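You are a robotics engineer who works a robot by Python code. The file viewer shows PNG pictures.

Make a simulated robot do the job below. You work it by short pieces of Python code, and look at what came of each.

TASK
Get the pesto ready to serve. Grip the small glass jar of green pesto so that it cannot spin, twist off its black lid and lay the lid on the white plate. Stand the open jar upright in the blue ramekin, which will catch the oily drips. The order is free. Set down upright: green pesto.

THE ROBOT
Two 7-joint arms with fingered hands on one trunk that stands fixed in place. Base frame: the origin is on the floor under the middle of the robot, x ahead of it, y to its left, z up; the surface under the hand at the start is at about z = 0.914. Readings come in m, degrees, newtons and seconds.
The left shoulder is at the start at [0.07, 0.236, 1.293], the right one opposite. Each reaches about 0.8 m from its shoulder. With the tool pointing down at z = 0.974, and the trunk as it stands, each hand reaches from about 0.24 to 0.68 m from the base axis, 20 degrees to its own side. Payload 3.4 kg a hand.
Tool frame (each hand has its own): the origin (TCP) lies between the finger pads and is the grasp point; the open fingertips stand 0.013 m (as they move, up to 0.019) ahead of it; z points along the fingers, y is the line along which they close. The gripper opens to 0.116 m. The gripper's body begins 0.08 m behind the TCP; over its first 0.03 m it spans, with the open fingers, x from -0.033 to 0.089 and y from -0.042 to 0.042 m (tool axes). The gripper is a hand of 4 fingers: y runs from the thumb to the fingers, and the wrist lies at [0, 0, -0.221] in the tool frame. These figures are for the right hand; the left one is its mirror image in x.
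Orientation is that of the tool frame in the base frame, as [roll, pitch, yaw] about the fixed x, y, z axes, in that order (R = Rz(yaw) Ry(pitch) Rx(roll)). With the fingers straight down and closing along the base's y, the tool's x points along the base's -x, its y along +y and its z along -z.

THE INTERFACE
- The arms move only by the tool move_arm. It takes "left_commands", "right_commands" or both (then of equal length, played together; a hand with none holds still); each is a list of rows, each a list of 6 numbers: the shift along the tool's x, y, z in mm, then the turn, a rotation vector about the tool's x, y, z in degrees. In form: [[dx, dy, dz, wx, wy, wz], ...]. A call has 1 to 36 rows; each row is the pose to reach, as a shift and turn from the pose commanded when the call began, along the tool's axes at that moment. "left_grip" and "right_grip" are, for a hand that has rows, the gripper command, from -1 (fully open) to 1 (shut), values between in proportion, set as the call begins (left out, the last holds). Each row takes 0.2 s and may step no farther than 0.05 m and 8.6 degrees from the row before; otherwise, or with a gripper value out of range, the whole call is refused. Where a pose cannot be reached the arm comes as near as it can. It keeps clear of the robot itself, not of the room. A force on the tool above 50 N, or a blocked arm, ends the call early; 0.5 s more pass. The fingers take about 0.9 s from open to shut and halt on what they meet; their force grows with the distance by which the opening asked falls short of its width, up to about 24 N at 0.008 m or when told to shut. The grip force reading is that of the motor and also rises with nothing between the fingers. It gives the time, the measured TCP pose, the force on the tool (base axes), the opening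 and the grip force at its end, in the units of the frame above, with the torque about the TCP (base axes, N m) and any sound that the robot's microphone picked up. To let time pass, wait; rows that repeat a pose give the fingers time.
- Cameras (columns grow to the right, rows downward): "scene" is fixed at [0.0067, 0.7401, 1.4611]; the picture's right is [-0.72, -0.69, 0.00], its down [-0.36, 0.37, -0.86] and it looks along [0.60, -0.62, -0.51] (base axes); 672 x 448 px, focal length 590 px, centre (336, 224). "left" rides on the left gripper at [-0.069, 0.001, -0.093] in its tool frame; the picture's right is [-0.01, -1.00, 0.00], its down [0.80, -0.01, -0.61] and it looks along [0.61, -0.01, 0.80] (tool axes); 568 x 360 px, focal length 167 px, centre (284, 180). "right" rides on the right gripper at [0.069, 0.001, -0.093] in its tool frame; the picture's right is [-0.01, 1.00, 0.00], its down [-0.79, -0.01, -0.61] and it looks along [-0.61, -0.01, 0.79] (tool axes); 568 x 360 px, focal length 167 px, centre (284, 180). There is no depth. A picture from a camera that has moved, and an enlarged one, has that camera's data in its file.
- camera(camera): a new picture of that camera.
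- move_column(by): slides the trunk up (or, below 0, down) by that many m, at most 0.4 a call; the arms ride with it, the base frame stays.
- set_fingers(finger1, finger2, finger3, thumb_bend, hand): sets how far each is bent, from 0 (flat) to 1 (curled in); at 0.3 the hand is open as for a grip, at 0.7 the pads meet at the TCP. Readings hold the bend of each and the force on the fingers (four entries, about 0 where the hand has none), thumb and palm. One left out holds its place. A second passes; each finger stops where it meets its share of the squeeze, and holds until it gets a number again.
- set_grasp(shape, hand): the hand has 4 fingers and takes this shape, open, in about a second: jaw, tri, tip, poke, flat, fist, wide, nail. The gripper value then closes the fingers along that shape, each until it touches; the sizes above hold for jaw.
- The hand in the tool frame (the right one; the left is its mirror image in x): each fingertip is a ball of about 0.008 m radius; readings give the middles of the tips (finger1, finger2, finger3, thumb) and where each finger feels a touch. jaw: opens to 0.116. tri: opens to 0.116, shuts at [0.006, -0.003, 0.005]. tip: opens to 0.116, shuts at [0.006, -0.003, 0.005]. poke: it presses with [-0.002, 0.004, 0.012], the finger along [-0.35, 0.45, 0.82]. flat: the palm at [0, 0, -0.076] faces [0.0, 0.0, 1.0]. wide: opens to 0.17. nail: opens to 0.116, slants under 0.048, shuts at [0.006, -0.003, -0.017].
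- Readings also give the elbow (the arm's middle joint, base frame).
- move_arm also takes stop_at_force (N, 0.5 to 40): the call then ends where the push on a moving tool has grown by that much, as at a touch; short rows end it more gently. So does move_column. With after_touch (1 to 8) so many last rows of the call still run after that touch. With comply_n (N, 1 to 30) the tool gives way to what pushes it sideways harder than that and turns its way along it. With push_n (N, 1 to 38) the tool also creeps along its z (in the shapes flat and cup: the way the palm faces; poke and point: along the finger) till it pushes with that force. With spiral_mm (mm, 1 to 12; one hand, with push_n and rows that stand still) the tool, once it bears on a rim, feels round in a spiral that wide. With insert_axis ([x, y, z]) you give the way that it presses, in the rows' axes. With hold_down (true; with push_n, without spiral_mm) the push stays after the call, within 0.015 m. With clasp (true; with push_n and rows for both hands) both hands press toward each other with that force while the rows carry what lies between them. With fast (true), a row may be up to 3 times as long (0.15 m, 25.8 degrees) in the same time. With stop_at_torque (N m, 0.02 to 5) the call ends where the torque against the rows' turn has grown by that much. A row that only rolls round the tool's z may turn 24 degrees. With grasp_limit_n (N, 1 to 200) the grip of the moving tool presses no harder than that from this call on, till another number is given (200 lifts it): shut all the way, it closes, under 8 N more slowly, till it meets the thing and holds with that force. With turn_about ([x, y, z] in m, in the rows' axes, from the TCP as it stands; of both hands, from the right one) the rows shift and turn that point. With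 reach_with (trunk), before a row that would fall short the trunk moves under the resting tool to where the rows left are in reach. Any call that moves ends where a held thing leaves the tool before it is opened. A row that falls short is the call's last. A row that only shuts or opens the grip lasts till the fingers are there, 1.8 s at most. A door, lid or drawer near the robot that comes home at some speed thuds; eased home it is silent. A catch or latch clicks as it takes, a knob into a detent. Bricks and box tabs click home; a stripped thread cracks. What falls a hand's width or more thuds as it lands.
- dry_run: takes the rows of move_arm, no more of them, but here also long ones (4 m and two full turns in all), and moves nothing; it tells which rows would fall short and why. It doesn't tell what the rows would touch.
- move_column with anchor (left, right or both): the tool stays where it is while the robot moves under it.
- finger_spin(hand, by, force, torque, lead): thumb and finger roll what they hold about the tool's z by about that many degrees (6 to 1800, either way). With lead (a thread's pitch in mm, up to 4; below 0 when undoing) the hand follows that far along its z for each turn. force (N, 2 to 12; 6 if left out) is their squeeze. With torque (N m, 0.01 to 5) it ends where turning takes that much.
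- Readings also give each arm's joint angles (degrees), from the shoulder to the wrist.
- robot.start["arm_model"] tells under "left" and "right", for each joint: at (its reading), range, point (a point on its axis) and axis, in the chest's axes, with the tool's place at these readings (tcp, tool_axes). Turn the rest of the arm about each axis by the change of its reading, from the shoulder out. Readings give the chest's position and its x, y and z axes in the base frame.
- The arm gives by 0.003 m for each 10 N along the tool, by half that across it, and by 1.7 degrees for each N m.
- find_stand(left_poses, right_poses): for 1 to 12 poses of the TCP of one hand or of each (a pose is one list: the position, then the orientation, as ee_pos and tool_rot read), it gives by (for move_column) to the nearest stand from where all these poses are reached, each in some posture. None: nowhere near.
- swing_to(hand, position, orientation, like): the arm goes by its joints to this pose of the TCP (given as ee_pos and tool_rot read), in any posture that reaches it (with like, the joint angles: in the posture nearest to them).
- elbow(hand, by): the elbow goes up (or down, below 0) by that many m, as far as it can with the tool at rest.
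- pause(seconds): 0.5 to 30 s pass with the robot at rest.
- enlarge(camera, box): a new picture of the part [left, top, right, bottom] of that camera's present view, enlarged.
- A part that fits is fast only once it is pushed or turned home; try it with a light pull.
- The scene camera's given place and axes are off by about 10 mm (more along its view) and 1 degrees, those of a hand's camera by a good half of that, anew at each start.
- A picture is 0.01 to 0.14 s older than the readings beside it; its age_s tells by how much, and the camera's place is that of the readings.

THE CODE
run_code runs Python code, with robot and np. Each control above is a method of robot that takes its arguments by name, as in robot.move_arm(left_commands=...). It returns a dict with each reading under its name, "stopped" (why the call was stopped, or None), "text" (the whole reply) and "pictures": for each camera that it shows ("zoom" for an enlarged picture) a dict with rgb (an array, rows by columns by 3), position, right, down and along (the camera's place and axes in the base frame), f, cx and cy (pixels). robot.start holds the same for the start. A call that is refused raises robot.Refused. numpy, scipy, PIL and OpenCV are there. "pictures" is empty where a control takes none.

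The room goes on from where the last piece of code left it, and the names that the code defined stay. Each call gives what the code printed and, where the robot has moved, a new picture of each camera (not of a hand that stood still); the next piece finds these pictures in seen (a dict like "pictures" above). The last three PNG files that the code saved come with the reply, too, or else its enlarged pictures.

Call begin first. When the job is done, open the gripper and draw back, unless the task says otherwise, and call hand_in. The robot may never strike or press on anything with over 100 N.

Request:
begin()

```text
The code runs in /workdir/runs/start0.
clock: 0.0
left_ee_pos: [0.3247, 0.4774, 1.2721]
left_tool_rot: [180.0, -0.1, 180.0]
left_contact_force: [0.0, -0.4, -0.1]
left_wrist_torque: [0.03, -0.02, 0.03]
left_width: 0.1161
left_grasp_force: 0.1
left_shape: jaw
left_bend: [0.3, 0.3, 0.3, 0.3]
left_finger forces: [0.0, 0.1, 0.0, 0.0, 0.0, 0.1]
left_fingertips: [[-0.0192, 0.0663, 0.0051], [0.0187, 0.0658, 0.0045], [0.0187, -0.0656, 0.0051], [-0.0193, -0.0659, 0.0055]]
left_joint angles: [31.3, 119.0, -14.0, 103.8, -60.7, 102.4, -84.5]
left_elbow: [0.0265, 0.478, 1.4176]
right_ee_pos: [0.4756, 0.0887, 1.2584]
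right_tool_rot: [-180.0, -0.1, -180.0]
right_contact_force: [0.2, 0.5, -0.4]
right_wrist_torque: [0.02, 0.02, -0.02]
right_width: 0.1161
right_grasp_force: 0.0
right_shape: jaw
right_bend: [0.3, 0.3, 0.3, 0.3]
right_finger forces: [0.0, 0.1, 0.1, 0.0, 0.0, 0.1]
right_fingertips: [[0.0198, 0.0662, 0.0049], [-0.0188, 0.0662, 0.005], [-0.0184, -0.066, 0.0049], [0.0187, -0.066, 0.0051]]
right_joint angles: [116.4, -10.2, -92.6, 48.9, -65.4, 101.3, 151.0]
right_elbow: [0.3069, -0.1578, 1.4104]
trunk travel left (down, up): [-0.8, 0.14]
chest position: [0.0025, 0.0029, 1.2937]
chest axes: [[1.0, -0.0002, -0.0021], [0.0002, 1.0, -0.002], [0.0021, 0.002, 1.0]]
at 0 s; pictures: scene, right, left
```

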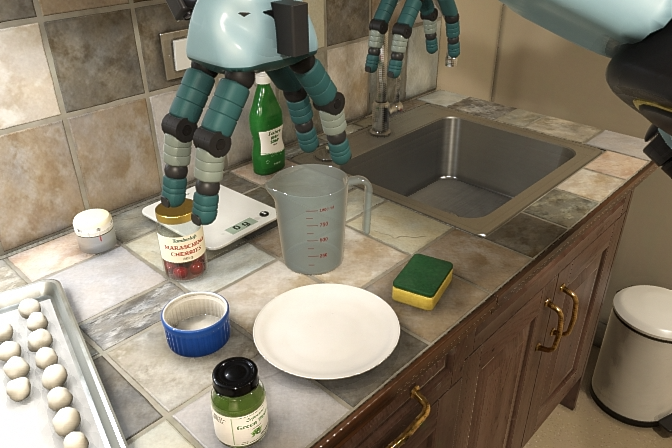

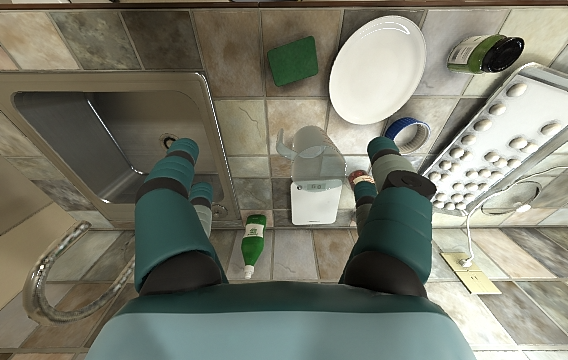

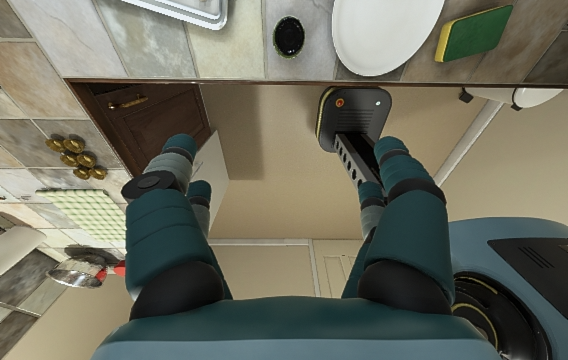

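```python
import json
s=robot.start
print(s.keys())
print(json.dumps(s['arm_model'],default=str))
for k,p in s['pictures'].items():
    print(k,{a:(np.round(b,4).tolist() if a!='rgb' else b.shape) for a,b in p.items() if not isinstance(b,str)})
r=robot.enlarge(camera='scene',box=[140,270,420,448])
r=robot.enlarge(camera='left',box=[230,0,350,80])
r=robot.enlarge(camera='right',box=[420,0,560,100])
```

```text
dict_keys(['stopped', 'text', 'clock', 'left_ee_pos', 'left_tool_rot', 'left_contact_force', 'left_wrist_torque', 'left_width', 'left_grasp_force', 'left_shape', 'left_bend', 'left_finger forces', 'left_fingertips', 'left_joint angles', 'left_elbow', 'right_ee_pos', 'right_tool_rot', 'right_contact_force', 'right_wrist_torque', 'right_width', 'right_grasp_force', 'right_shape', 'right_bend', 'right_finger forces', 'right_fingertips', 'right_joint angles', 'right_elbow', 'trunk travel left (down, up)', 'chest position', 'chest axes', 'pictures', 'arm_model'])
{"left": {"at": [31.31, 118.99, -14.0, 103.76, -60.7, 102.4, -84.5], "range": [[-66.0, 170.0], [-23.0, 147.0], [-147.0, 147.0], [2.0, 144.0], [-164.0, 164.0], [-115.0, 115.0], [-172.0, 172.0]], "point": [[0.0673, 0.1665, 0.0006], [0.0673, 0.2334, 0.0007], [0.0465, 0.3051, 0.0348], [0.025, 0.4758, 0.1236], [0.1187, 0.4917, 0.1586], [0.3192, 0.4722, 0.2035], [0.3194, 0.4724, 0.1485]], "axis": [[0.0, -1.0, -0.002], [0.8532, -0.0011, 0.5215], [0.2528, -0.8739, -0.4153], [0.2362, 0.472, -0.8494], [-0.9714, 0.0947, -0.2176], [0.0962, 0.9954, 0.0037], [-0.0033, -0.0034, 1.0]], "slides": [false, false, false, false, false, false, false], "tcp": [0.32, 0.4729, -0.018], "tool_axes": [[-1.0, 0.0003, -0.0033], [0.0003, 1.0, 0.0034], [0.0033, 0.0034, -1.0]]}, "right": {"at": [116.42, -10.25, -92.58, 48.88, -65.4, 101.33, 151.02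], "range": [[-66.0, 170.0], [-23.0, 147.0], [-147.0, 147.0], [2.0, 144.0], [-164.0, 164.0], [-115.0, 115.0], [-172.0, 172.0]], "point": [[0.0673, -0.1718, -0.0001], [0.0673, -0.2387, -0.0003], [0.1395, -0.2242, 0.0358], [0.3041, -0.1621, 0.1167], [0.3718, -0.0936, 0.1479], [0.4697, 0.0833, 0.1894], [0.4698, 0.0835, 0.1344]], "axis": [[0.0, -1.0, -0.002], [0.4468, 0.0018, -0.8947], [0.8804, 0.177, 0.44], [-0.4535, 0.0425, 0.8903], [0.4743, 0.8572, 0.2007], [-0.8749, 0.4844, -0.0011], [0.003, 0.0033, -1.0]], "slides": [false, false, false, false, false, false, false], "tcp": [0.4703, 0.084, -0.0321], "tool_axes": [[-1.0, -0.0002, -0.003], [-0.0002, 1.0, 0.0033], [0.003, 0.0033, -1.0]]}}
scene {'position': [0.0067, 0.7401, 1.4611], 'right': [-0.7195, -0.6945, 0.0], 'down': [-0.3552, 0.368, -0.8593], 'along': [0.5968, -0.6183, -0.5115], 'f': 590.2, 'cx': 336.0, 'cy': 224.0, 'age_s': 0.092, 'rgb': (448, 672, 3)}
right {'position': [0.4058, 0.0907, 1.3511], 'right': [0.0083, 1.0, -0.0007], 'down': [0.795, -0.0061, 0.6066], 'along': [0.6066, -0.0055, -0.795], 'f': 166.6, 'cx': 284.0, 'cy': 180.0, 'age_s': 0.021, 'rgb': (360, 568, 3)}
left {'position': [0.3947, 0.4792, 1.3635], 'right': [0.0074, -1.0, 0.0008], 'down': [-0.7939, -0.0054, 0.608], 'along': [-0.608, -0.0052, -0.7939], 'f': 166.6, 'cx': 284.0, 'cy': 180.0, 'age_s': 0.036, 'rgb': (360, 568, 3)}
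at 0 s; pictures: 002_zoom.png, 003_zoom.png, 004_zoom.png
```

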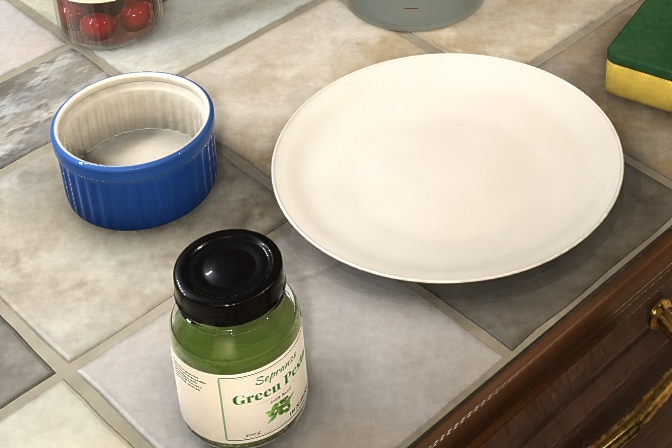

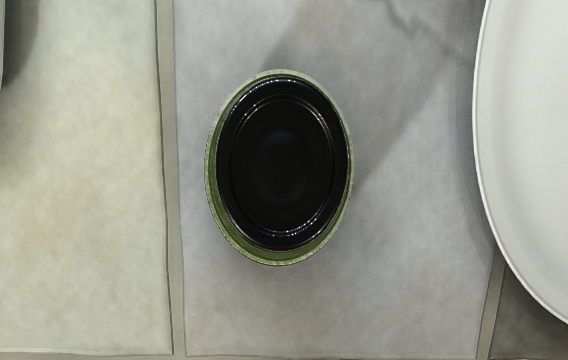

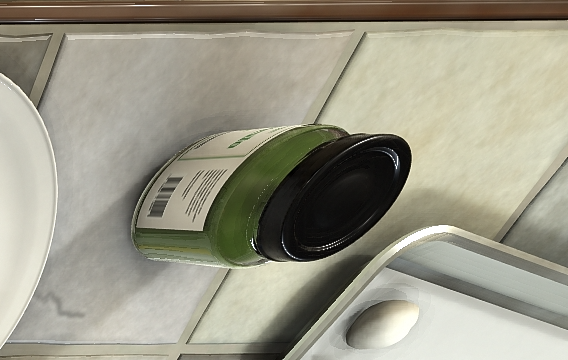

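```python
from scipy.spatial.transform import Rotation as Rot
from PIL import Image, ImageDraw
import cv2
np.set_printoptions(precision=4,suppress=True)
def ray(p,u,v):
    d=np.array(p['along'])+np.array(p['right'])*(u-p['cx'])/p['f']+np.array(p['down'])*(v-p['cy'])/p['f']
    return np.array(p['position']),d/np.linalg.norm(d)
def onz(p,u,v,z):
    o,d=ray(p,u,v); return o+d*(z-o[2])/d[2]
def proj(p,X):
    X=np.atleast_2d(X)-np.array(p['position'])
    a=X@np.array(p['along'])
    return np.c_[p['cx']+p['f']*(X@np.array(p['right']))/a,p['cy']+p['f']*(X@np.array(p['down']))/a]
def tri(*rs):
    A=np.zeros((3,3));b=np.zeros(3)
    for o,d in rs:
        M=np.eye(3)-np.outer(d,d);A+=M;b+=M@o
    X=np.linalg.solve(A,b)
    return X,[float(np.linalg.norm(np.cross(X-o,d))) for o,d in rs]
zs=robot.enlarge(camera='scene',box=[140,270,420,448])['pictures']['zoom']
zl=robot.enlarge(camera='left',box=[230,0,350,80])['pictures']['zoom']
zr=robot.enlarge(camera='right',box=[420,0,560,100])['pictures']['zoom']
for z in (zs,zl,zr): print(z['f'],z['cx'],z['cy'],z['rgb'].shape)
print('lid',tri(ray(zs,229,267),ray(zl,282,163),ray(zr,346,197)))
print('lid',tri(ray(zl,282,163),ray(zr,346,197)))
P=robot.start['pictures']
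print('ram',tri(ray(zs,133,120),ray(P['right'],410,134)))
print('plate',tri(ray(zs,448,167),ray(P['right'],377,69)))
for nm,pts in [('ramrim',[(52,130),(215,110),(135,72),(135,172)])]:
    for z in (0.955,0.965): print(nm,z,[onz(zs,*q,z) for q in pts])
print('plate',[onz(zs,*q,0.93) for q in [(272,175),(623,160),(460,54),(440,282)]])
print('lid',[onz(zl,*q,1.02) for q in [(216,165),(348,165),(280,74),(282,251)]])
print('jar',[onz(zl,*q,0.99) for q in [(205,165),(354,165),(280,69),(282,265)]])
```

```text
1416.4 470.4 -89.6 (448, 672, 3)
749.7 257.0 810.0 (360, 568, 3)
599.8 -454.4 648.0 (360, 568, 3)
lid (array([0.4144, 0.4733, 0.9904]), [0.003099696073169204, 0.004266040293907922, 0.003077177343664592])
lid (array([0.4139, 0.4697, 0.9955]), [0.0024233557800665347, 0.002423355780066582])
ram (array([0.5795, 0.4161, 0.9417]), [0.006685311541325162, 0.006685311541324908])
plate (array([0.442 , 0.2971, 0.9169]), [0.00786210975593917, 0.007862109755939286])
ramrim 0.955 [array([0.5988, 0.4606, 0.955 ]), array([0.5479, 0.3871, 0.955 ]), array([0.61  , 0.3981, 0.955 ]), array([0.5365, 0.4487, 0.955 ])]
ramrim 0.965 [array([0.5871, 0.4661, 0.965 ]), array([0.5372, 0.3941, 0.965 ]), array([0.5981, 0.4049, 0.965 ]), array([0.526 , 0.4545, 0.965 ])]
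plate [array([0.5056, 0.3827, 0.93  ]), array([0.3726, 0.2368, 0.93  ]), array([0.5089, 0.2292, 0.93  ]), array([0.3808, 0.3748, 0.93  ])]
lid [array([0.4142, 0.4933, 1.02  ]), array([0.4145, 0.4474, 1.02  ]), array([0.4371, 0.4716, 1.02  ]), array([0.3903, 0.4697, 1.02  ])]
jar [array([0.4158, 0.4987, 0.99  ]), array([0.4163, 0.4423, 0.99  ]), array([0.4421, 0.471 , 0.99  ]), array([0.3854, 0.4687, 0.99  ])]
at 0 s; pictures: 005_zoom.png, 006_zoom.png, 007_zoom.png
```

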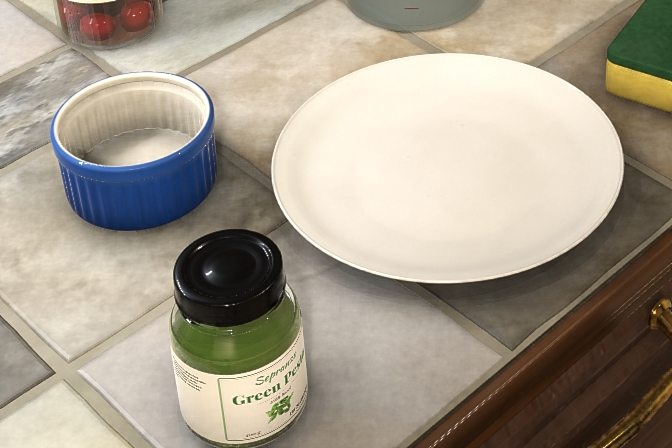

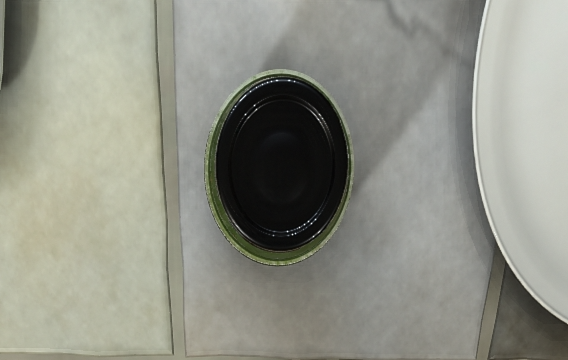

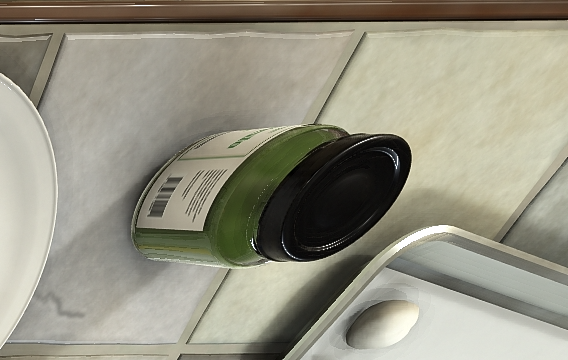

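```python
last=dict(robot.start)
def upd(r):
    for k,v in r.items():
        if k not in('pictures',): last[k]=v
    return r
def pose(h):
    return np.array(last[h+'_ee_pos']),Rot.from_euler('xyz',last[h+'_tool_rot'],degrees=True)
def rows_to(h,p,R,step=0.025,ang=6,n=None,frm=None):
    p0,R0=frm if frm else pose(h)
    dp=R0.inv().apply(np.array(p)-p0)*1000
    w=np.degrees((R0.inv()*R).as_rotvec())
    if n is None: n=int(max(1,np.ceil(np.linalg.norm(dp)/1000/step),np.ceil(np.linalg.norm(w)/ang)))
    return [list(map(float,np.r_[dp,w]*(i+1)/n)) for i in range(n)]
def brief(r,h):
    print(h,'t',r.get('clock'),'stopped',r['stopped'],'| pos',r[h+'_ee_pos'],'rot',r[h+'_tool_rot'],'F',r[h+'_contact_force'],'T',r[h+'_wrist_torque'],'w',r[h+'_width'],'gf',r[h+'_grasp_force'],'q',r[h+'_joint angles'],'elb',r[h+'_elbow'])
def goto(h,p,R=None,grip=None,step=0.025,ang=6,n=None,**kw):
    if R is None: R=pose(h)[1]
    a={h+'_commands':rows_to(h,p,R,step,ang,n)}
    if grip is not None: a[h+'_grip']=grip
    r=upd(robot.move_arm(**a,**kw)); brief(r,h); return r
def side(yaw,tilt=0):
    return Rot.from_euler('z',yaw,degrees=True)*Rot.from_euler('y',90+tilt,degrees=True)
def down(yaw):
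    return Rot.from_euler('z',yaw,degrees=True)*Rot.from_euler('y',180,degrees=True)
def rel(h,p,R):
    return rows_to(h,p,R,n=1)[0]
def eul(R): return [float(a) for a in R.as_euler('xyz',degrees=True)]
# top-down map
def topmap(p,z=0.914,x0=0.25,x1=0.85,y0=-0.2,y1=0.75,s=1000):
    xs=np.arange(x1,x0,-1/s); ys=np.arange(y1,y0,-1/s)
    X,Y=np.meshgrid(xs,ys,indexing='ij')
    uv=proj(p,np.c_[X.ravel(),Y.ravel(),np.full(X.size,z)]).reshape(*X.shape,2).astype(np.float32)
    im=cv2.remap(np.ascontiguousarray(p['rgb']),uv[...,0]-0.5,uv[...,1]-0.5,cv2.INTER_LINEAR)
    for x in np.arange(np.ceil(x0*10)/10,x1,0.1):
        r=int((x1-x)*s); cv2.line(im,(0,r),(im.shape[1],r),(255,0,0),1); cv2.putText(im,'%.1f'%x,(2,r-2),0,0.4,(255,255,0),1)
    for y in np.arange(np.ceil(y0*10)/10,y1,0.1):
        c=int((y1-y)*s); cv2.line(im,(c,0),(c,im.shape[0]),(255,0,0),1); cv2.putText(im,'%.1f'%y,(c+2,12),0,0.4,(255,255,0),1)
    return im
Image.fromarray(topmap(P['right'])).save('map_r.png')
Image.fromarray(topmap(P['scene'])).save('map_s.png')
print(robot.dry_run(left_commands=[rel('left',[0.30,0.47,1.10],side(0,20)),rel('left',[0.30,0.47,0.95],side(0)),rel('left',[0.414,0.47,0.95],side(0)),rel('left',[0.414,0.47,1.05],side(0)),rel('left',[0.40,0.10,1.05],side(-45))])['text'])
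```

```text
left hand would fall short: row 1, 2, 3, 4, 5 (row 1: joint 2 at its end (1 is at the shoulder); short by 0.064 m and 25.0 degrees; another posture of the arm reaches the last pose; with reach_with the robot looks for a place from which the rows are in reach)
left fingertips at the last pose, as now bent (base frame): [[0.45, 0.143, 1.07], [0.45, 0.143, 1.032], [0.356, 0.049, 1.032], [0.356, 0.049, 1.07]]
at 0 s; pictures: scene, map_r.png, map_s.png
```

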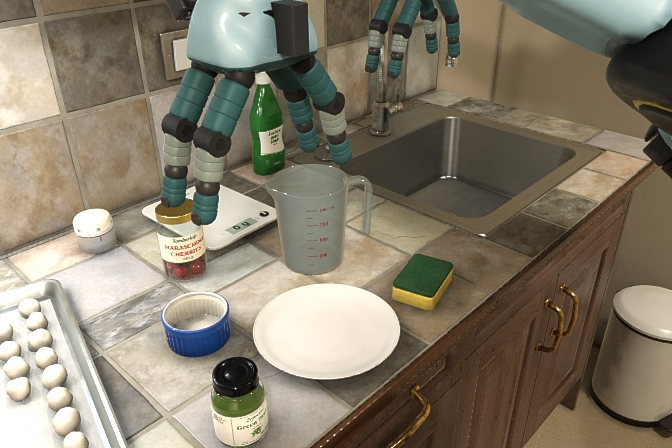

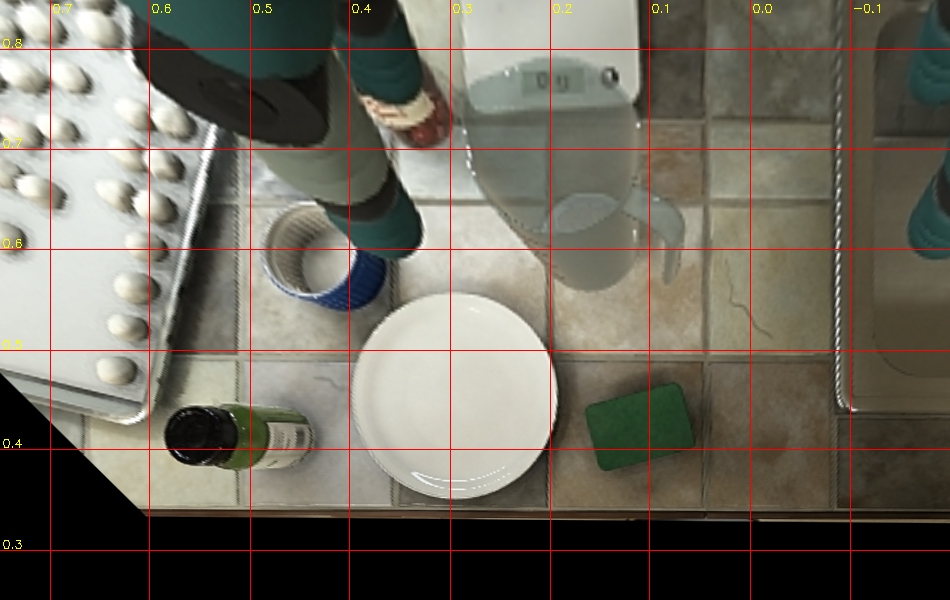

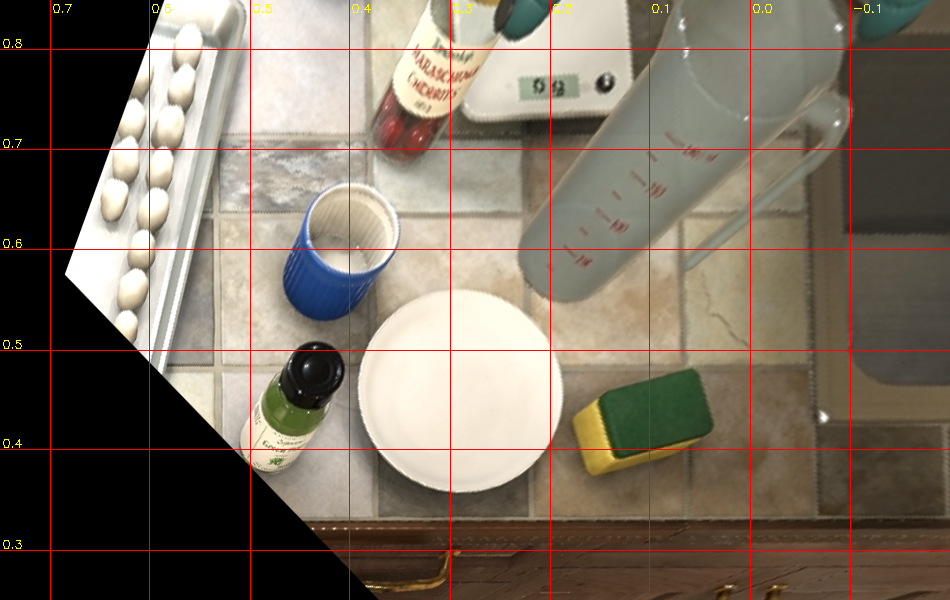

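```python
from scipy.optimize import least_squares
AM=robot.start['arm_model']
def fk(h,q,chest=None,full=False):
    m=AM[h]; R=np.eye(3); t=np.zeros(3); pts=[]
    for i in range(7):
        a=np.array(m['axis'][i]); a=a/np.linalg.norm(a); p=np.array(m['point'][i])
        pts.append(R@p+t)
        Ri=Rot.from_rotvec(a*np.radians(q[i]-m['at'][i])).as_matrix()
        t=t+R@(p-Ri@p); R=R@Ri
    c=np.array(last['chest position']) if chest is None else np.array(chest)
    C=np.array(last['chest axes']).T
    pos=c+C@(R@np.array(m['tcp'])+t); Rt=C@R@np.array(m['tool_axes']).T
    if full: return pos,Rot.from_matrix(Rt),[c+C@p for p in pts]
    return pos,Rot.from_matrix(Rt)
def ik(h,p,R,q0,chest=None,wc=0.002):
    rg=np.array(AM[h]['range']); mid=rg.mean(1); half=(rg[:,1]-rg[:,0])/2
    def f(q):
        a,B=fk(h,q,chest)
        return np.r_[(a-p)*10,(R.inv()*B).as_rotvec()*2,wc*((q-mid)/half)**3*10]
    s=least_squares(f,np.clip(q0,rg[:,0]+1,rg[:,1]-1),bounds=(rg[:,0],rg[:,1]),x_scale=50,max_nfev=60)
    a,B,pts=fk(h,s.x,chest,True)
    return s.x,np.linalg.norm(a-p),np.degrees((R.inv()*B).magnitude()),pts
def iks(h,p,R,N=10,chest=None):
    rg=np.array(AM[h]['range']); out=[]
    rng=np.random.default_rng(0)
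    for i in range(N):
        q,e,er,pts=ik(h,np.array(p),R,rng.uniform(rg[:,0],rg[:,1])*0.8,chest)
        if e<0.004 and er<1.5 and not any(np.abs(q-o).max()<15 for o in out):
            out.append(q); print('  ',np.round(q,0),round(e,4),round(er,1),'elbow',np.round(pts[3],3),'wrist',np.round(pts[5],3))
    return out
print(fk('left',last['left_joint angles'])[0])
import time;t=time.time()
for nm,p,R in [('pre',[0.32,0.47,0.95],side(0)),('grasp',[0.414,0.47,0.95],side(0)),('grasp+20',[0.414,0.47,0.95],side(20)),('hold',[0.42,0.08,1.0],side(-45))]:
    print(nm); iks('left',p,R)
print('right'); 
for y in (0,90,180,270): print(y); iks('right',[0.42,0.08,1.05],down(y),N=6)
print(time.time()-t)
```

```text
[0.3225 0.4756 1.274 ]
pre
   [-10.  87. -74. 100.  90.  85.  77.] 0.0 0.0 elbow [0.07  0.508 1.251] wrist [0.099 0.47  0.95 ]
   [-52.  18.  29. 100.  -7.  40. 130.] 0.0 0.0 elbow [-0.117  0.336  1.118] wrist [0.099 0.47  0.95 ]
   [ -65.   47.   13.  100. -133.  -50.  -88.] 0.0 0.0 elbow [-0.083  0.442  1.193] wrist [0.099 0.47  0.95 ]
   [ -10.   87.  -75.  100.  -90.  -85. -103.] 0.0 0.0 elbow [0.07  0.508 1.251] wrist [0.099 0.47  0.95 ]
   [-26. -10.  57. 100. 115. -61. -14.] 0.0 0.0 elbow [-0.038  0.214  1.042] wrist [0.098 0.47  0.95 ]
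grasp
   [ -6.  82. -62.  95.  91.  68.  77.] 0.0 0.0 elbow [0.077 0.504 1.23 ] wrist [0.192 0.47  0.95 ]
   [-43.  37.  14.  95.  24.  31. 107.] 0.0 0.0 elbow [-0.054  0.407  1.118] wrist [0.193 0.47  0.95 ]
   [  -3.   82.  -66.   95.  -88.  -68. -103.] 0.0 0.0 elbow [0.079 0.504 1.231] wrist [0.192 0.47  0.95 ]
   [-19.  -2.  47.  95. 111. -49. -13.] 0.0 0.0 elbow [0.    0.247 1.028] wrist [0.192 0.47  0.95 ]
grasp+20
   [-15.  75. -48. 104. 111.  73.  55.] 0.0 0.0 elbow [0.064 0.495 1.2  ] wrist [0.206 0.394 0.95 ]
   [-37.  16.  18. 104.  45.  19.  70.] 0.0 0.0 elbow [-0.065  0.319  1.068] wrist [0.206 0.394 0.95 ]
   [ -40.   28.   10.  104. -110.  -29. -126.] 0.0 0.0 elbow [-0.062  0.37   1.093] wrist [0.206 0.394 0.95 ]
   [ -31.   68.  -27.  104.  -75.  -66. -128.] 0.0 0.0 elbow [0.033 0.486 1.184] wrist [0.206 0.394 0.95 ]
   [  -4.   77.  -61.  104.  -66.  -76. -124.] 0.0 0.0 elbow [0.077 0.497 1.207] wrist [0.206 0.394 0.95 ]
   [-24. -10.  37. 104. 126. -22. -31.] 0.0 0.0 elbow [-0.019  0.207  1.035] wrist [0.206 0.394 0.95 ]
hold
   [  9.  60. -62. 117.  68.  26.  60.] 0.0 0.0 elbow [0.108 0.46  1.138] wrist [0.263 0.237 1.   ]
   [ -5.  54. -45. 117.  50.  19.  72.] 0.0 0.0 elbow [0.074 0.446 1.115] wrist [0.263 0.237 1.   ]
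   [  15.   61.  -69.  117. -108.  -29. -122.] 0.0 0.0 elbow [0.119 0.463 1.145] wrist [0.263 0.237 1.   ]
   [-28.  16.  -8. 117. 106. -31.  -7.] 0.0 0.0 elbow [-0.029  0.307  1.047] wrist [0.263 0.237 1.   ]
right
0
   [ 104.   -1. -109.   82.  -73.   73.  169.] 0.0001 0.0 elbow [ 0.337 -0.203  1.35 ] wrist [0.42  0.08  1.272]
90
   [  96.    1. -101.   82.  -82.   81.   81.] 0.0 0.0 elbow [ 0.343 -0.211  1.318] wrist [0.42  0.08  1.272]
   [ 93.   1. -97.  82.  93. -84. -99.] 0.0 0.0 elbow [ 0.344 -0.214  1.303] wrist [0.42  0.08  1.272]
180
   [  95.    1. -100.   82.   97.  -81.  171.] 0.0 0.0 elbow [ 0.343 -0.212  1.315] wrist [0.42  0.08  1.272]
270
   [ 93.   1. -97.  82.  94. -84.  81.] 0.0 0.0 elbow [ 0.344 -0.213  1.303] wrist [0.42  0.08  1.272]
6.365320444107056
at 0 s; pictures: none, as the robot has not moved
```

```python
pt=np.array([0.33,0.47,1.08]);Rt=side(0,10)
q,e,er,pts=ik('left',pt,Rt,np.array([-3,82,-66,95,-88,-68,-103.]))
print(q,e,er,pts[3])
q0=np.array(last['left_joint angles'])
for s_ in np.linspace(0,1,9):
    a,B,pp=fk('left',q0+(q-q0)*s_,full=True); print(np.round(a,3),np.round(B.apply([0,0,1]),2),np.round(pp[3],2))
r=upd(robot.swing_to(hand='left',position=pt.tolist(),orientation=eul(Rt),like=[float(x) for x in q]))
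brief(r,'left')
```

```text
[ 10.1009 122.8683 -87.8272 130.4108 -85.7931 -68.424  -98.1414] 1.8343641330613118e-05 0.004749673134668266 [0.049  0.4816 1.4165]
[0.322 0.476 1.274] [ 0.  0. -1.] [0.03 0.48 1.42]
[0.374 0.484 1.212] [ 0.16  0.   -0.99] [0.03 0.48 1.42]
[0.409 0.492 1.156] [ 0.32  0.   -0.95] [0.04 0.48 1.42]
[0.429 0.495 1.108] [ 0.47 -0.01 -0.88] [0.04 0.48 1.41]
[0.434 0.493 1.072] [ 0.61 -0.02 -0.79] [0.04 0.48 1.41]
[0.425 0.488 1.05 ] [ 0.74 -0.04 -0.67] [0.05 0.48 1.41]
[0.403 0.48  1.043] [ 0.85 -0.06 -0.53] [0.05 0.48 1.41]
[0.371 0.473 1.054] [ 0.93 -0.05 -0.36] [0.05 0.48 1.41]
[0.33 0.47 1.08] [ 0.98 -0.   -0.17] [0.05 0.48 1.42]
left t 4.0 stopped None | pos [0.3302, 0.4711, 1.0794] rot [-179.2, 79.7, -179.2] F [-0.3, -0.3, -1.2] T [-0.02, 0.02, 0.0] w 0.1161 gf 0.0 q [10.9, 123.4, -88.6, 131.1, -86.0, -68.1, -98.4] elb [0.0438, 0.4791, 1.4186]
at 4 s; pictures: scene, left
```

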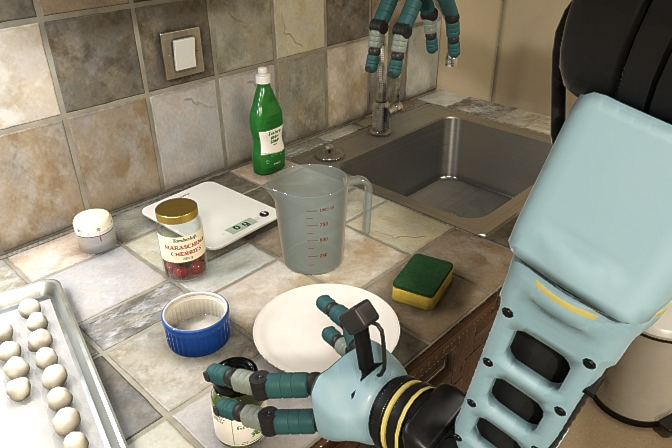

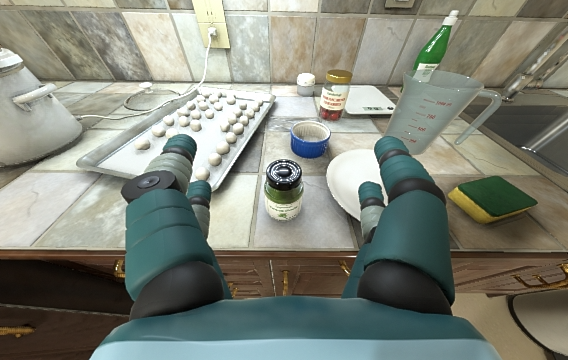

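```python
z1=robot.enlarge(camera='left',box=[200,110,370,230])['pictures']['zoom']
print(robot.dry_run(left_commands=[rel('left',[0.33,0.47,0.97],side(0)),rel('left',[0.33,0.47,0.952],side(0)),rel('left',[0.42,0.47,0.952],side(0)),rel('left',[0.42,0.47,1.02],side(0)),rel('left',[0.42,0.08,1.02],side(-35))])['text'])
goto('left',[0.335,0.47,0.985],side(0))
z2=robot.enlarge(camera='left',box=[184,70,384,230])['pictures']['zoom']
```

```text
every row is in reach
left fingertips at the last pose, as now bent (base frame): [[0.462, 0.13, 1.039], [0.462, 0.13, 1.001], [0.386, 0.022, 1.001], [0.386, 0.022, 1.039]]
left t 5.5 stopped None | pos [0.3354, 0.4685, 0.9872] rot [23.2, 89.5, 23.2] F [0.3, 0.0, -0.6] T [-0.04, 0.0, 0.01] w 0.1161 gf 0.1 q [10.8, 94.3, -92.8, 108.1, -88.4, -82.6, -104.2] elb [0.0693, 0.5107, 1.2868]
at 5 s; pictures: scene, left, 012_zoom.png, 015_zoom.png
```

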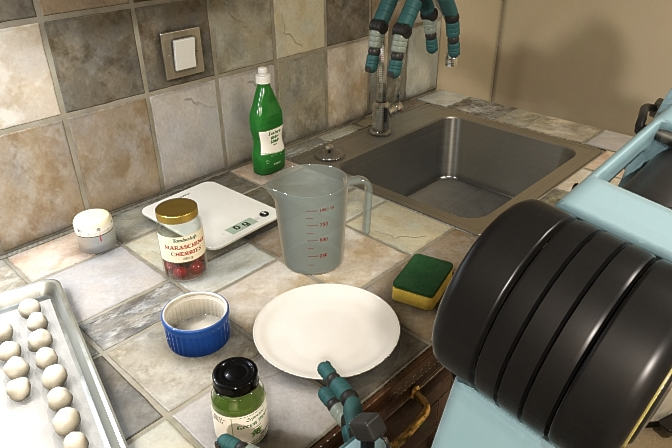

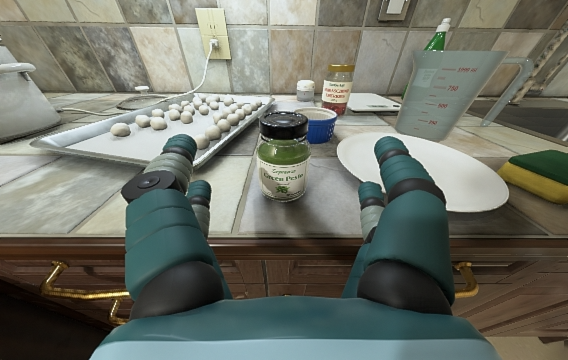

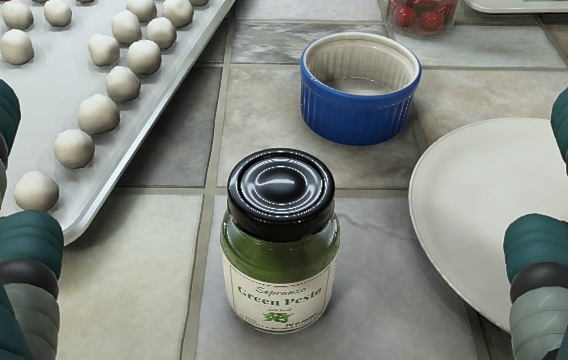

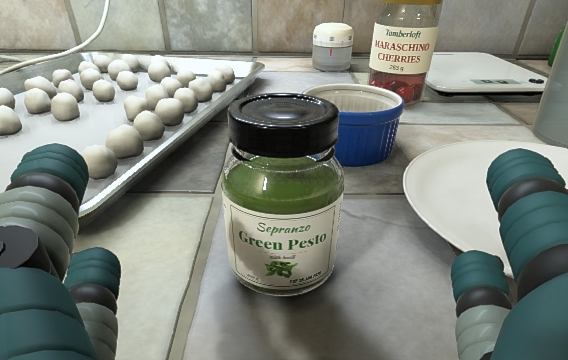

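```python
print('lid top',tri(ray(zl,282,163),ray(z1,281,184),ray(z2,283,110)))
print('lid top',tri(ray(z1,281,184),ray(z2,283,110)))
print('ram rim',tri(ray(z1,361,63),ray(z2,351,98),ray(zs,133,120)))
print('ram rim',tri(ray(z1,361,63),ray(z2,351,98)))
def overlay(p,circs,name,sc=2):
    im=cv2.resize(np.ascontiguousarray(p['rgb']),None,fx=sc,fy=sc,interpolation=cv2.INTER_CUBIC)
    th=np.linspace(0,2*np.pi,72)
    for c,r_ in circs:
        uv=proj(p,np.c_[c[0]+r_*np.cos(th),c[1]+r_*np.sin(th),np.full(72,c[2])])*sc
        for u,v in uv: cv2.circle(im,(int(u),int(v)),1,(255,0,0),-1)
    Image.fromarray(im).save(name)
J=np.array([0.414,0.470])
circs=[((*J,0.999),0.025),((*J,0.984),0.025),((*J,0.968),0.029),((*J,0.918),0.029),((0.578,0.417,0.958),0.044)]
overlay(z2,circs,'o2.png');overlay(z1,circs,'o1.png')
```

```text
lid top (array([0.4154, 0.4691, 1.0028]), [0.0009161360484950637, 0.0011968960573367675, 0.0006923031776077916])
lid top (array([0.4124, 0.4688, 1.0045]), [0.0003321009245775493, 0.0003321009245775412])
ram rim (array([0.5773, 0.4146, 0.9615]), [0.006928832929691315, 0.005195810703725765, 0.012063478506264678])
ram rim (array([0.5833, 0.4092, 0.9633]), [0.0004683525471767108, 0.00046835254717674473])
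at 5 s; pictures: o2.png, o1.png
```

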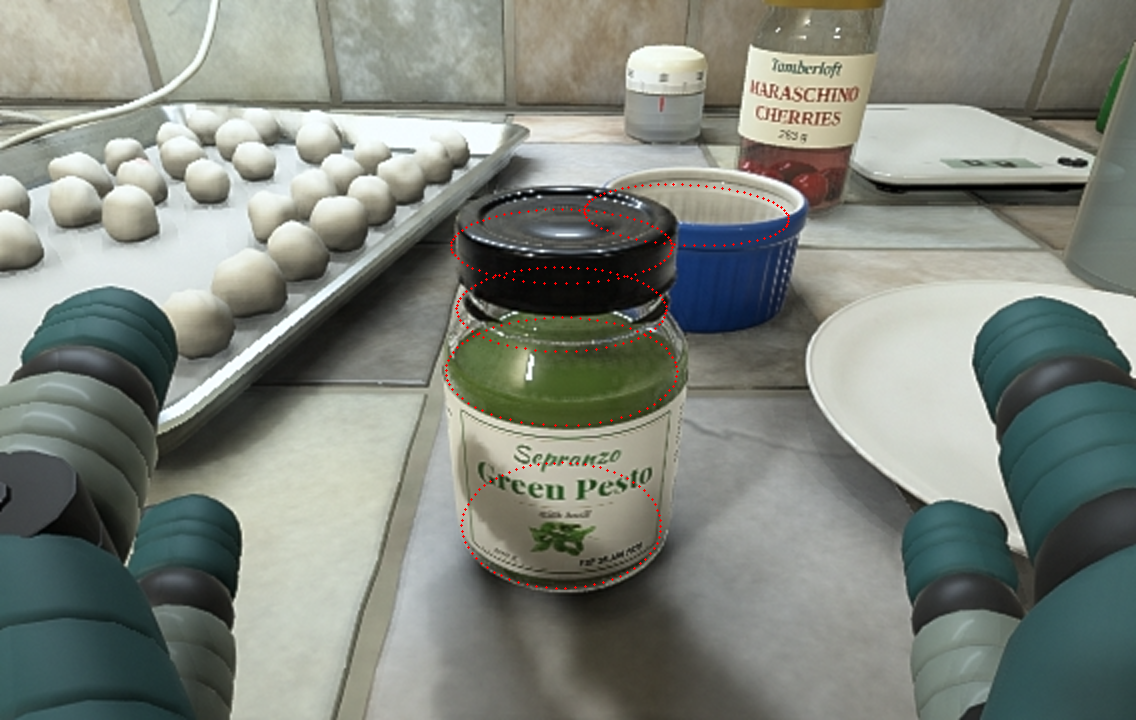

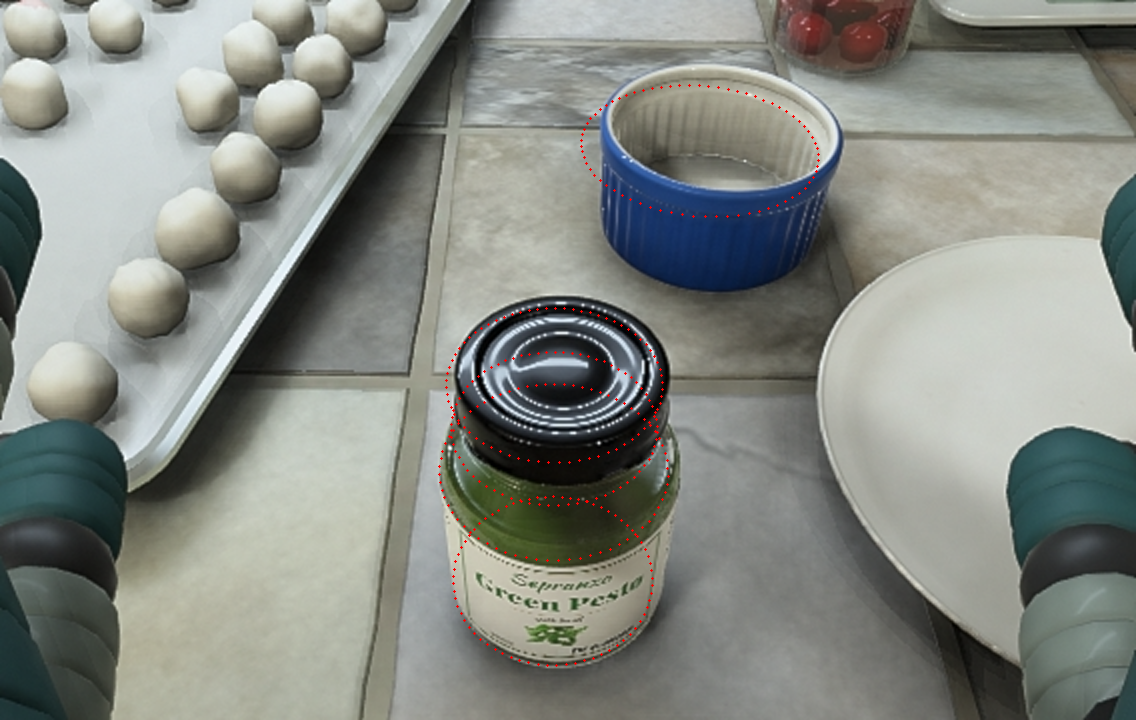

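```python
def g(w): return float(1-2*w/0.116)
r=goto('left',[0.345,0.469,0.953],side(0),grip=g(0.088),step=0.008,stop_at_force=6)
print(r['left_fingertips'])
r=goto('left',[0.385,0.469,0.952],side(0),step=0.008,stop_at_force=5)
print(r['left_fingertips'],r['left_finger forces'])
```

```text
left t 7.4 stopped None | pos [0.3446, 0.4683, 0.9522] rot [-79.9, 89.8, -80.1] F [0.2, -0.3, -0.5] T [-0.02, -0.02, -0.01] w 0.0884 gf 0.1 q [10.7, 87.2, -92.2, 100.3, -88.1, -81.9, -103.1] elb [0.0775, 0.5095, 1.2514]
[[-0.0194, 0.0519, 0.0049], [0.0183, 0.051, 0.0051], [0.0186, -0.0506, 0.005], [-0.0191, -0.0523, 0.0058]]
left t 9.5 stopped None | pos [0.3845, 0.4706, 0.9519] rot [174.7, 89.6, 174.7] F [-0.1, 0.3, 1.2] T [-0.01, -0.02, -0.03] w 0.0884 gf 0.0 q [13.8, 85.7, -88.7, 98.2, -86.8, -75.0, -103.1] elb [0.0822, 0.5049, 1.2454]
[[-0.0194, 0.0519, 0.0049], [0.0183, 0.051, 0.0051], [0.0187, -0.0514, 0.0053], [-0.0191, -0.0523, 0.0058]] [0.0, 0.0, 0.0, 0.0, 0.1, 0.1]
at 9 s; pictures: scene, left
```

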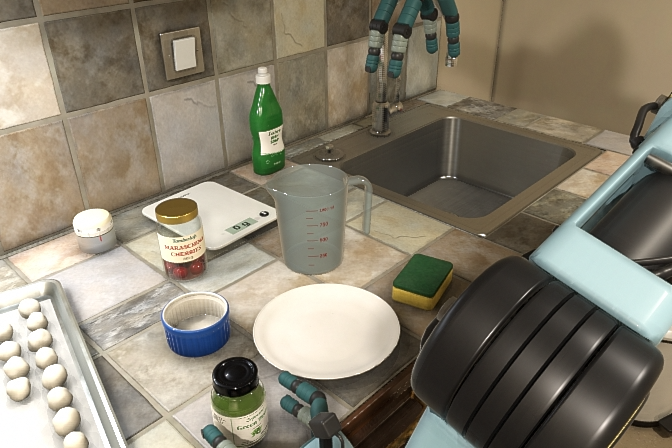

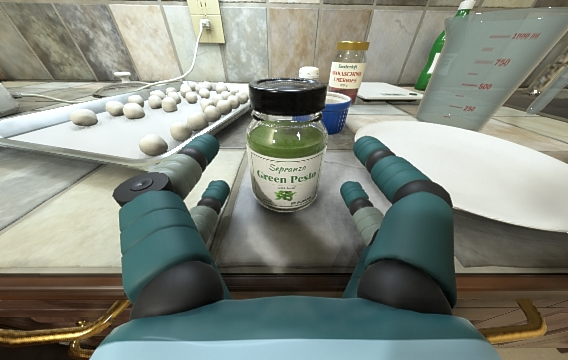

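```python
r=goto('left',[0.412,0.469,0.952],side(0),step=0.008,stop_at_force=5)
z3=robot.enlarge(camera='left',box=[164,30,404,250])['pictures']['zoom']
J=np.array([0.414,0.469])
def tipsw(h):
    p,R=pose(h); return p+R.apply(np.array(last[h+'_fingertips']))
def overlay(p,circs,name,sc=2,balls=()):
    im=cv2.resize(np.ascontiguousarray(p['rgb']),None,fx=sc,fy=sc,interpolation=cv2.INTER_CUBIC)
    th=np.linspace(0,2*np.pi,72)
    for c,r_ in circs:
        uv=proj(p,np.c_[c[0]+r_*np.cos(th),c[1]+r_*np.sin(th),np.full(72,c[2])])*sc
        for u,v in uv: cv2.circle(im,(int(u),int(v)),1,(255,0,0),-1)
    for b in balls:
        u,v=proj(p,b)[0]*sc; d=(b-np.array(p['position']))@np.array(p['along'])
        cv2.circle(im,(int(u),int(v)),int(0.008*p['f']/d*sc),(255,255,0),1)
    Image.fromarray(im).save(name)
circs=[((*J,1.003),0.025),((*J,0.989),0.025),((*J,0.974),0.030),((*J,0.918),0.030)]
overlay(z3,circs,'o3.png',balls=tipsw('left'))
zs2=robot.enlarge(camera='scene',box=[170,330,350,448])['pictures']['zoom']
overlay(zs2,circs,'o4.png',sc=1,balls=tipsw('left'))
```

```text
left t 11.3 stopped None | pos [0.4117, 0.4678, 0.9497] rot [13.8, 89.8, 14.1] F [-0.9, 0.0, -0.6] T [0.02, 0.03, 0.0] w 0.0884 gf 0.0 q [15.9, 83.3, -86.5, 96.1, -85.6, -71.4, -103.8] elb [0.0889, 0.5043, 1.2372]
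at 11 s; pictures: scene, left, o3.png, o4.png
```

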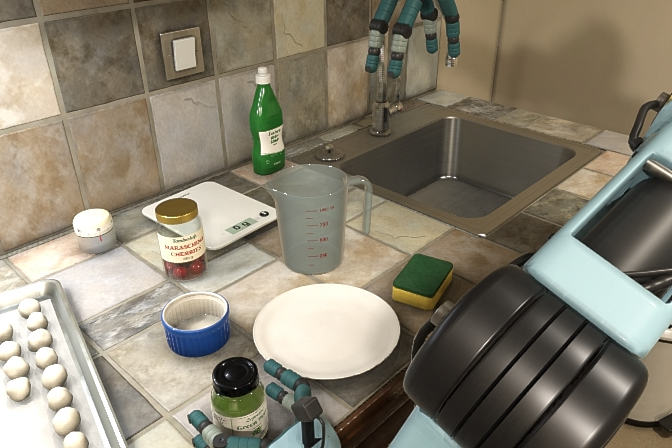

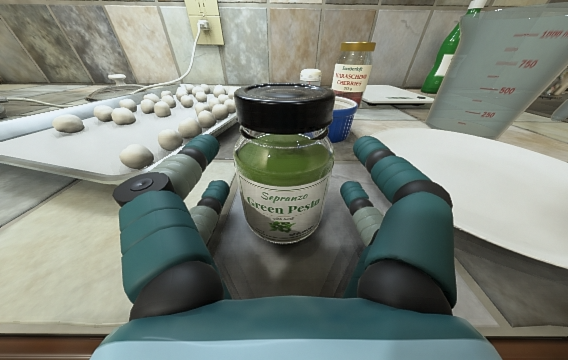

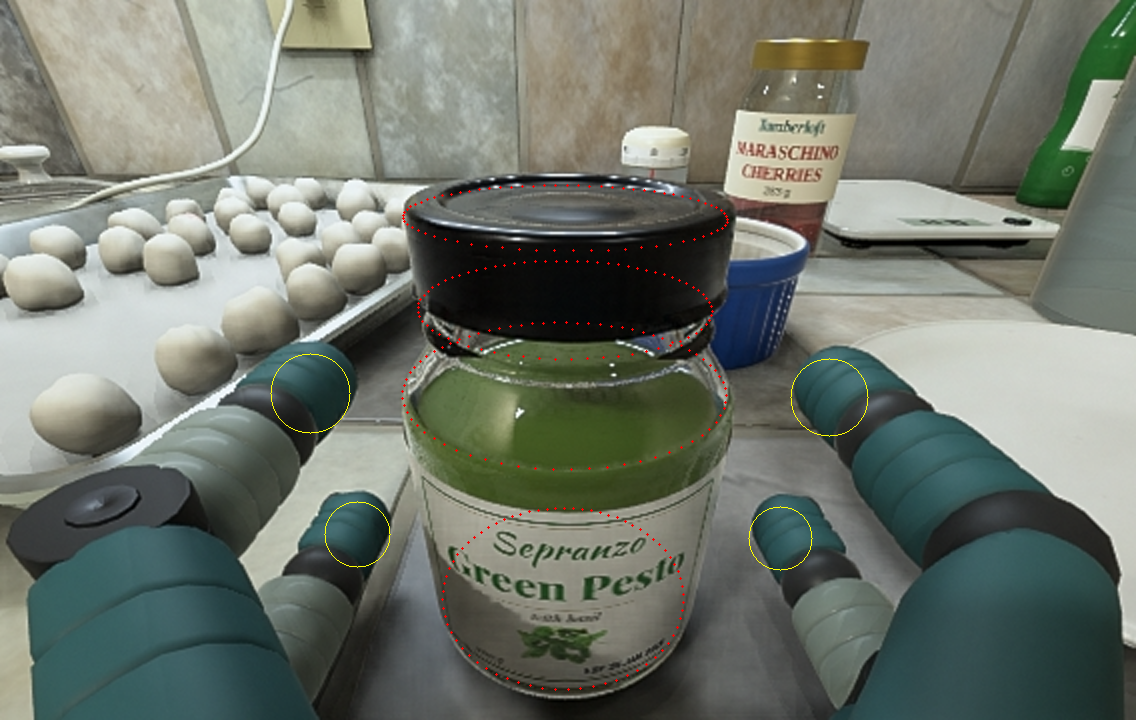

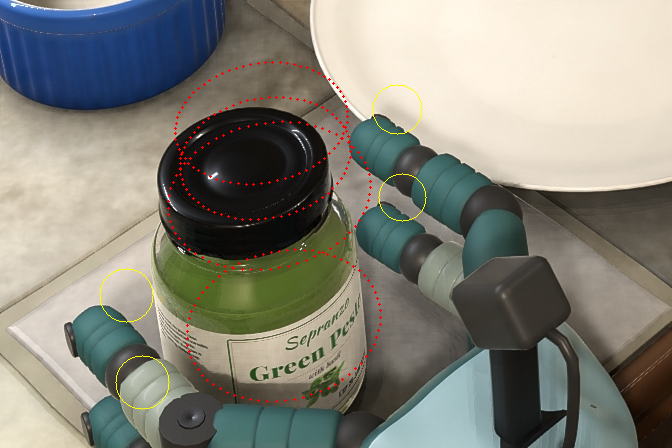

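```python
Z=[0,0,0,0,0,0]
def fing(r,h):
    print('  tips',r[h+'_fingertips'],'ff',r[h+'_finger forces'],'bend',r[h+'_bend'])
r=upd(robot.move_arm(left_commands=[Z]*3,left_grip=1,grasp_limit_n=6)); brief(r,'left'); fing(r,'left')
r=upd(robot.move_arm(left_commands=[Z]*4,left_grip=1,grasp_limit_n=200)); brief(r,'left'); fing(r,'left')
print(r['text'])
```

```text
left t 13.6 stopped None | pos [0.412, 0.468, 0.9496] rot [-18.4, 89.8, -17.9] F [0.0, 0.9, -0.2] T [0.03, 0.0, 0.0] w 0.0517 gf 6.3 q [15.9, 83.2, -86.5, 96.0, -85.6, -71.5, -103.7] elb [0.0889, 0.5043, 1.2372]
  tips [[-0.0195, 0.0357, 0.0049], [0.0187, 0.0355, 0.0047], [0.0193, -0.0337, 0.0048], [-0.0191, -0.0337, 0.0035]] ff [5.2, 5.2, 5.1, 0.1, 4.7, 0.0] bend [0.52, 0.52, 0.53, 0.52]
left t 14.5 stopped None | pos [0.4123, 0.4693, 0.9507] rot [-13.5, 89.7, -13.0] F [0.7, 0.4, 0.4] T [0.0, 0.03, 0.02] w 0.0498 gf 23.9 q [15.9, 83.2, -86.4, 96.0, -85.7, -71.4, -103.7] elb [0.0889, 0.5043, 1.2372]
  tips [[-0.0199, 0.0336, 0.0033], [0.0192, 0.034, 0.0039], [0.0192, -0.0315, 0.0034], [-0.0198, -0.0321, 0.0041]] ff [21.5, 21.2, 20.6, 0.0, 22.8, 0.0] bend [0.52, 0.52, 0.54, 0.52]
clock: 14.5
left_ee_pos: [0.4123, 0.4693, 0.9507]
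left_tool_rot: [-13.5, 89.7, -13.0]
left_contact_force: [0.7, 0.4, 0.4]
left_mean force: [0.96, 0.47, 0.42]
left_wrist_torque: [0.0, 0.03, 0.02]
left_width: 0.0498
left_grasp_force: 23.9
left_shape: jaw
left_bend: [0.52, 0.52, 0.54, 0.52]
left_finger forces: [21.5, 21.2, 20.6, 0.0, 22.8, 0.0]
left_fingertips: [[-0.0199, 0.0336, 0.0033], [0.0192, 0.034, 0.0039], [0.0192, -0.0315, 0.0034], [-0.0198, -0.0321, 0.0041]]
left_touch: [[-0.0189, 0.0295, 0.0017], [0.0189, 0.0296, 0.0023], [0.019, -0.0266, 0.0036], [-0.0186, -0.0268, 0.0026]]
left_joint angles: [15.9, 83.2, -86.4, 96.0, -85.7, -71.4, -103.7]
left_elbow: [0.0889, 0.5043, 1.2372]
right_ee_pos: [0.4756, 0.0885, 1.2584]
right_tool_rot: [-179.9, -0.1, -180.0]
right_contact_force: [0.5, 0.4, 0.2]
right_mean force: [0.06, -0.05, 0.03]
right_wrist_torque: [0.0, 0.0, -0.02]
right_width: 0.1161
right_grasp_force: 0.1
right_shape: jaw
right_bend: [0.3, 0.3, 0.3, 0.3]
right_finger forces: [0.1, 0.1, 0.0, 0.0, 0.0, 0.1]
right_fingertips: [[0.0198, 0.0662, 0.0049], [-0.0188, 0.0662, 0.005], [-0.0184, -0.066, 0.0049], [0.0187, -0.066, 0.0051]]
right_joint angles: [116.4, -10.2, -92.6, 49.0, -65.4, 101.4, 151.1]
right_elbow: [0.3062, -0.161, 1.4122]
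left joints allow a turn about the tool's z of: [60.0, -270.0]
trunk travel left (down, up): [-0.8, 0.14]
chest position: [0.0028, 0.0029, 1.2941]
chest axes: [[1.0, -0.0001, -0.0023], [0.0001, 1.0, -0.002], [0.0023, 0.002, 1.0]]
at 15 s; pictures: scene, left
```

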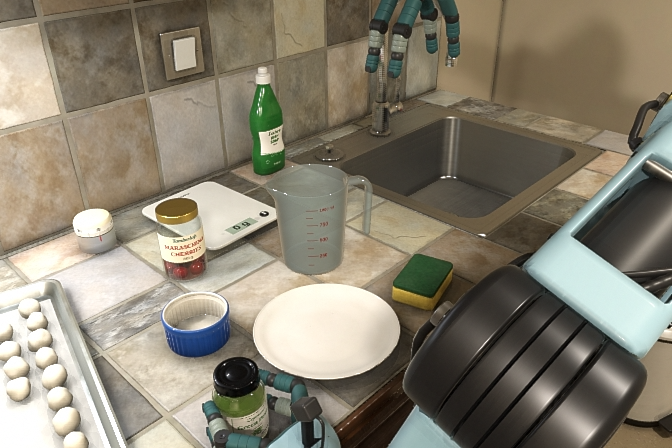

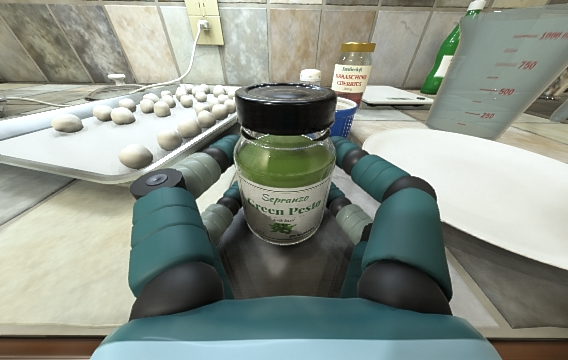

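```python
r=goto('left',[0.412,0.469,1.025],side(0),step=0.01); fing(r,'left')
print(robot.dry_run(left_commands=[rel('left',[0.41,0.25,1.025],side(-15)),rel('left',[0.42,0.03,1.025],side(-35))])['text'])
```

```text
left t 16.6 stopped None | pos [0.4109, 0.4691, 1.0245] rot [-98.9, 89.9, -99.0] F [0.3, -0.4, -2.4] T [-0.01, 0.01, 0.01] w 0.0494 gf 23.9 q [17.1, 98.0, -84.0, 111.8, -83.4, -68.0, -104.9] elb [0.0718, 0.5112, 1.304]
  tips [[-0.0199, 0.0336, 0.0033], [0.0192, 0.034, 0.0039], [0.0192, -0.0315, 0.0034], [-0.0198, -0.0321, 0.0041]] ff [21.5, 21.2, 20.7, 0.0, 22.7, 0.0] bend [0.52, 0.52, 0.54, 0.52]
every row is in reach
left fingertips at the last pose, as now bent (base frame): [[0.443, 0.055, 1.043], [0.443, 0.055, 1.005], [0.405, 0.001, 1.005], [0.405, 0.001, 1.043]]
at 17 s; pictures: scene, left
```

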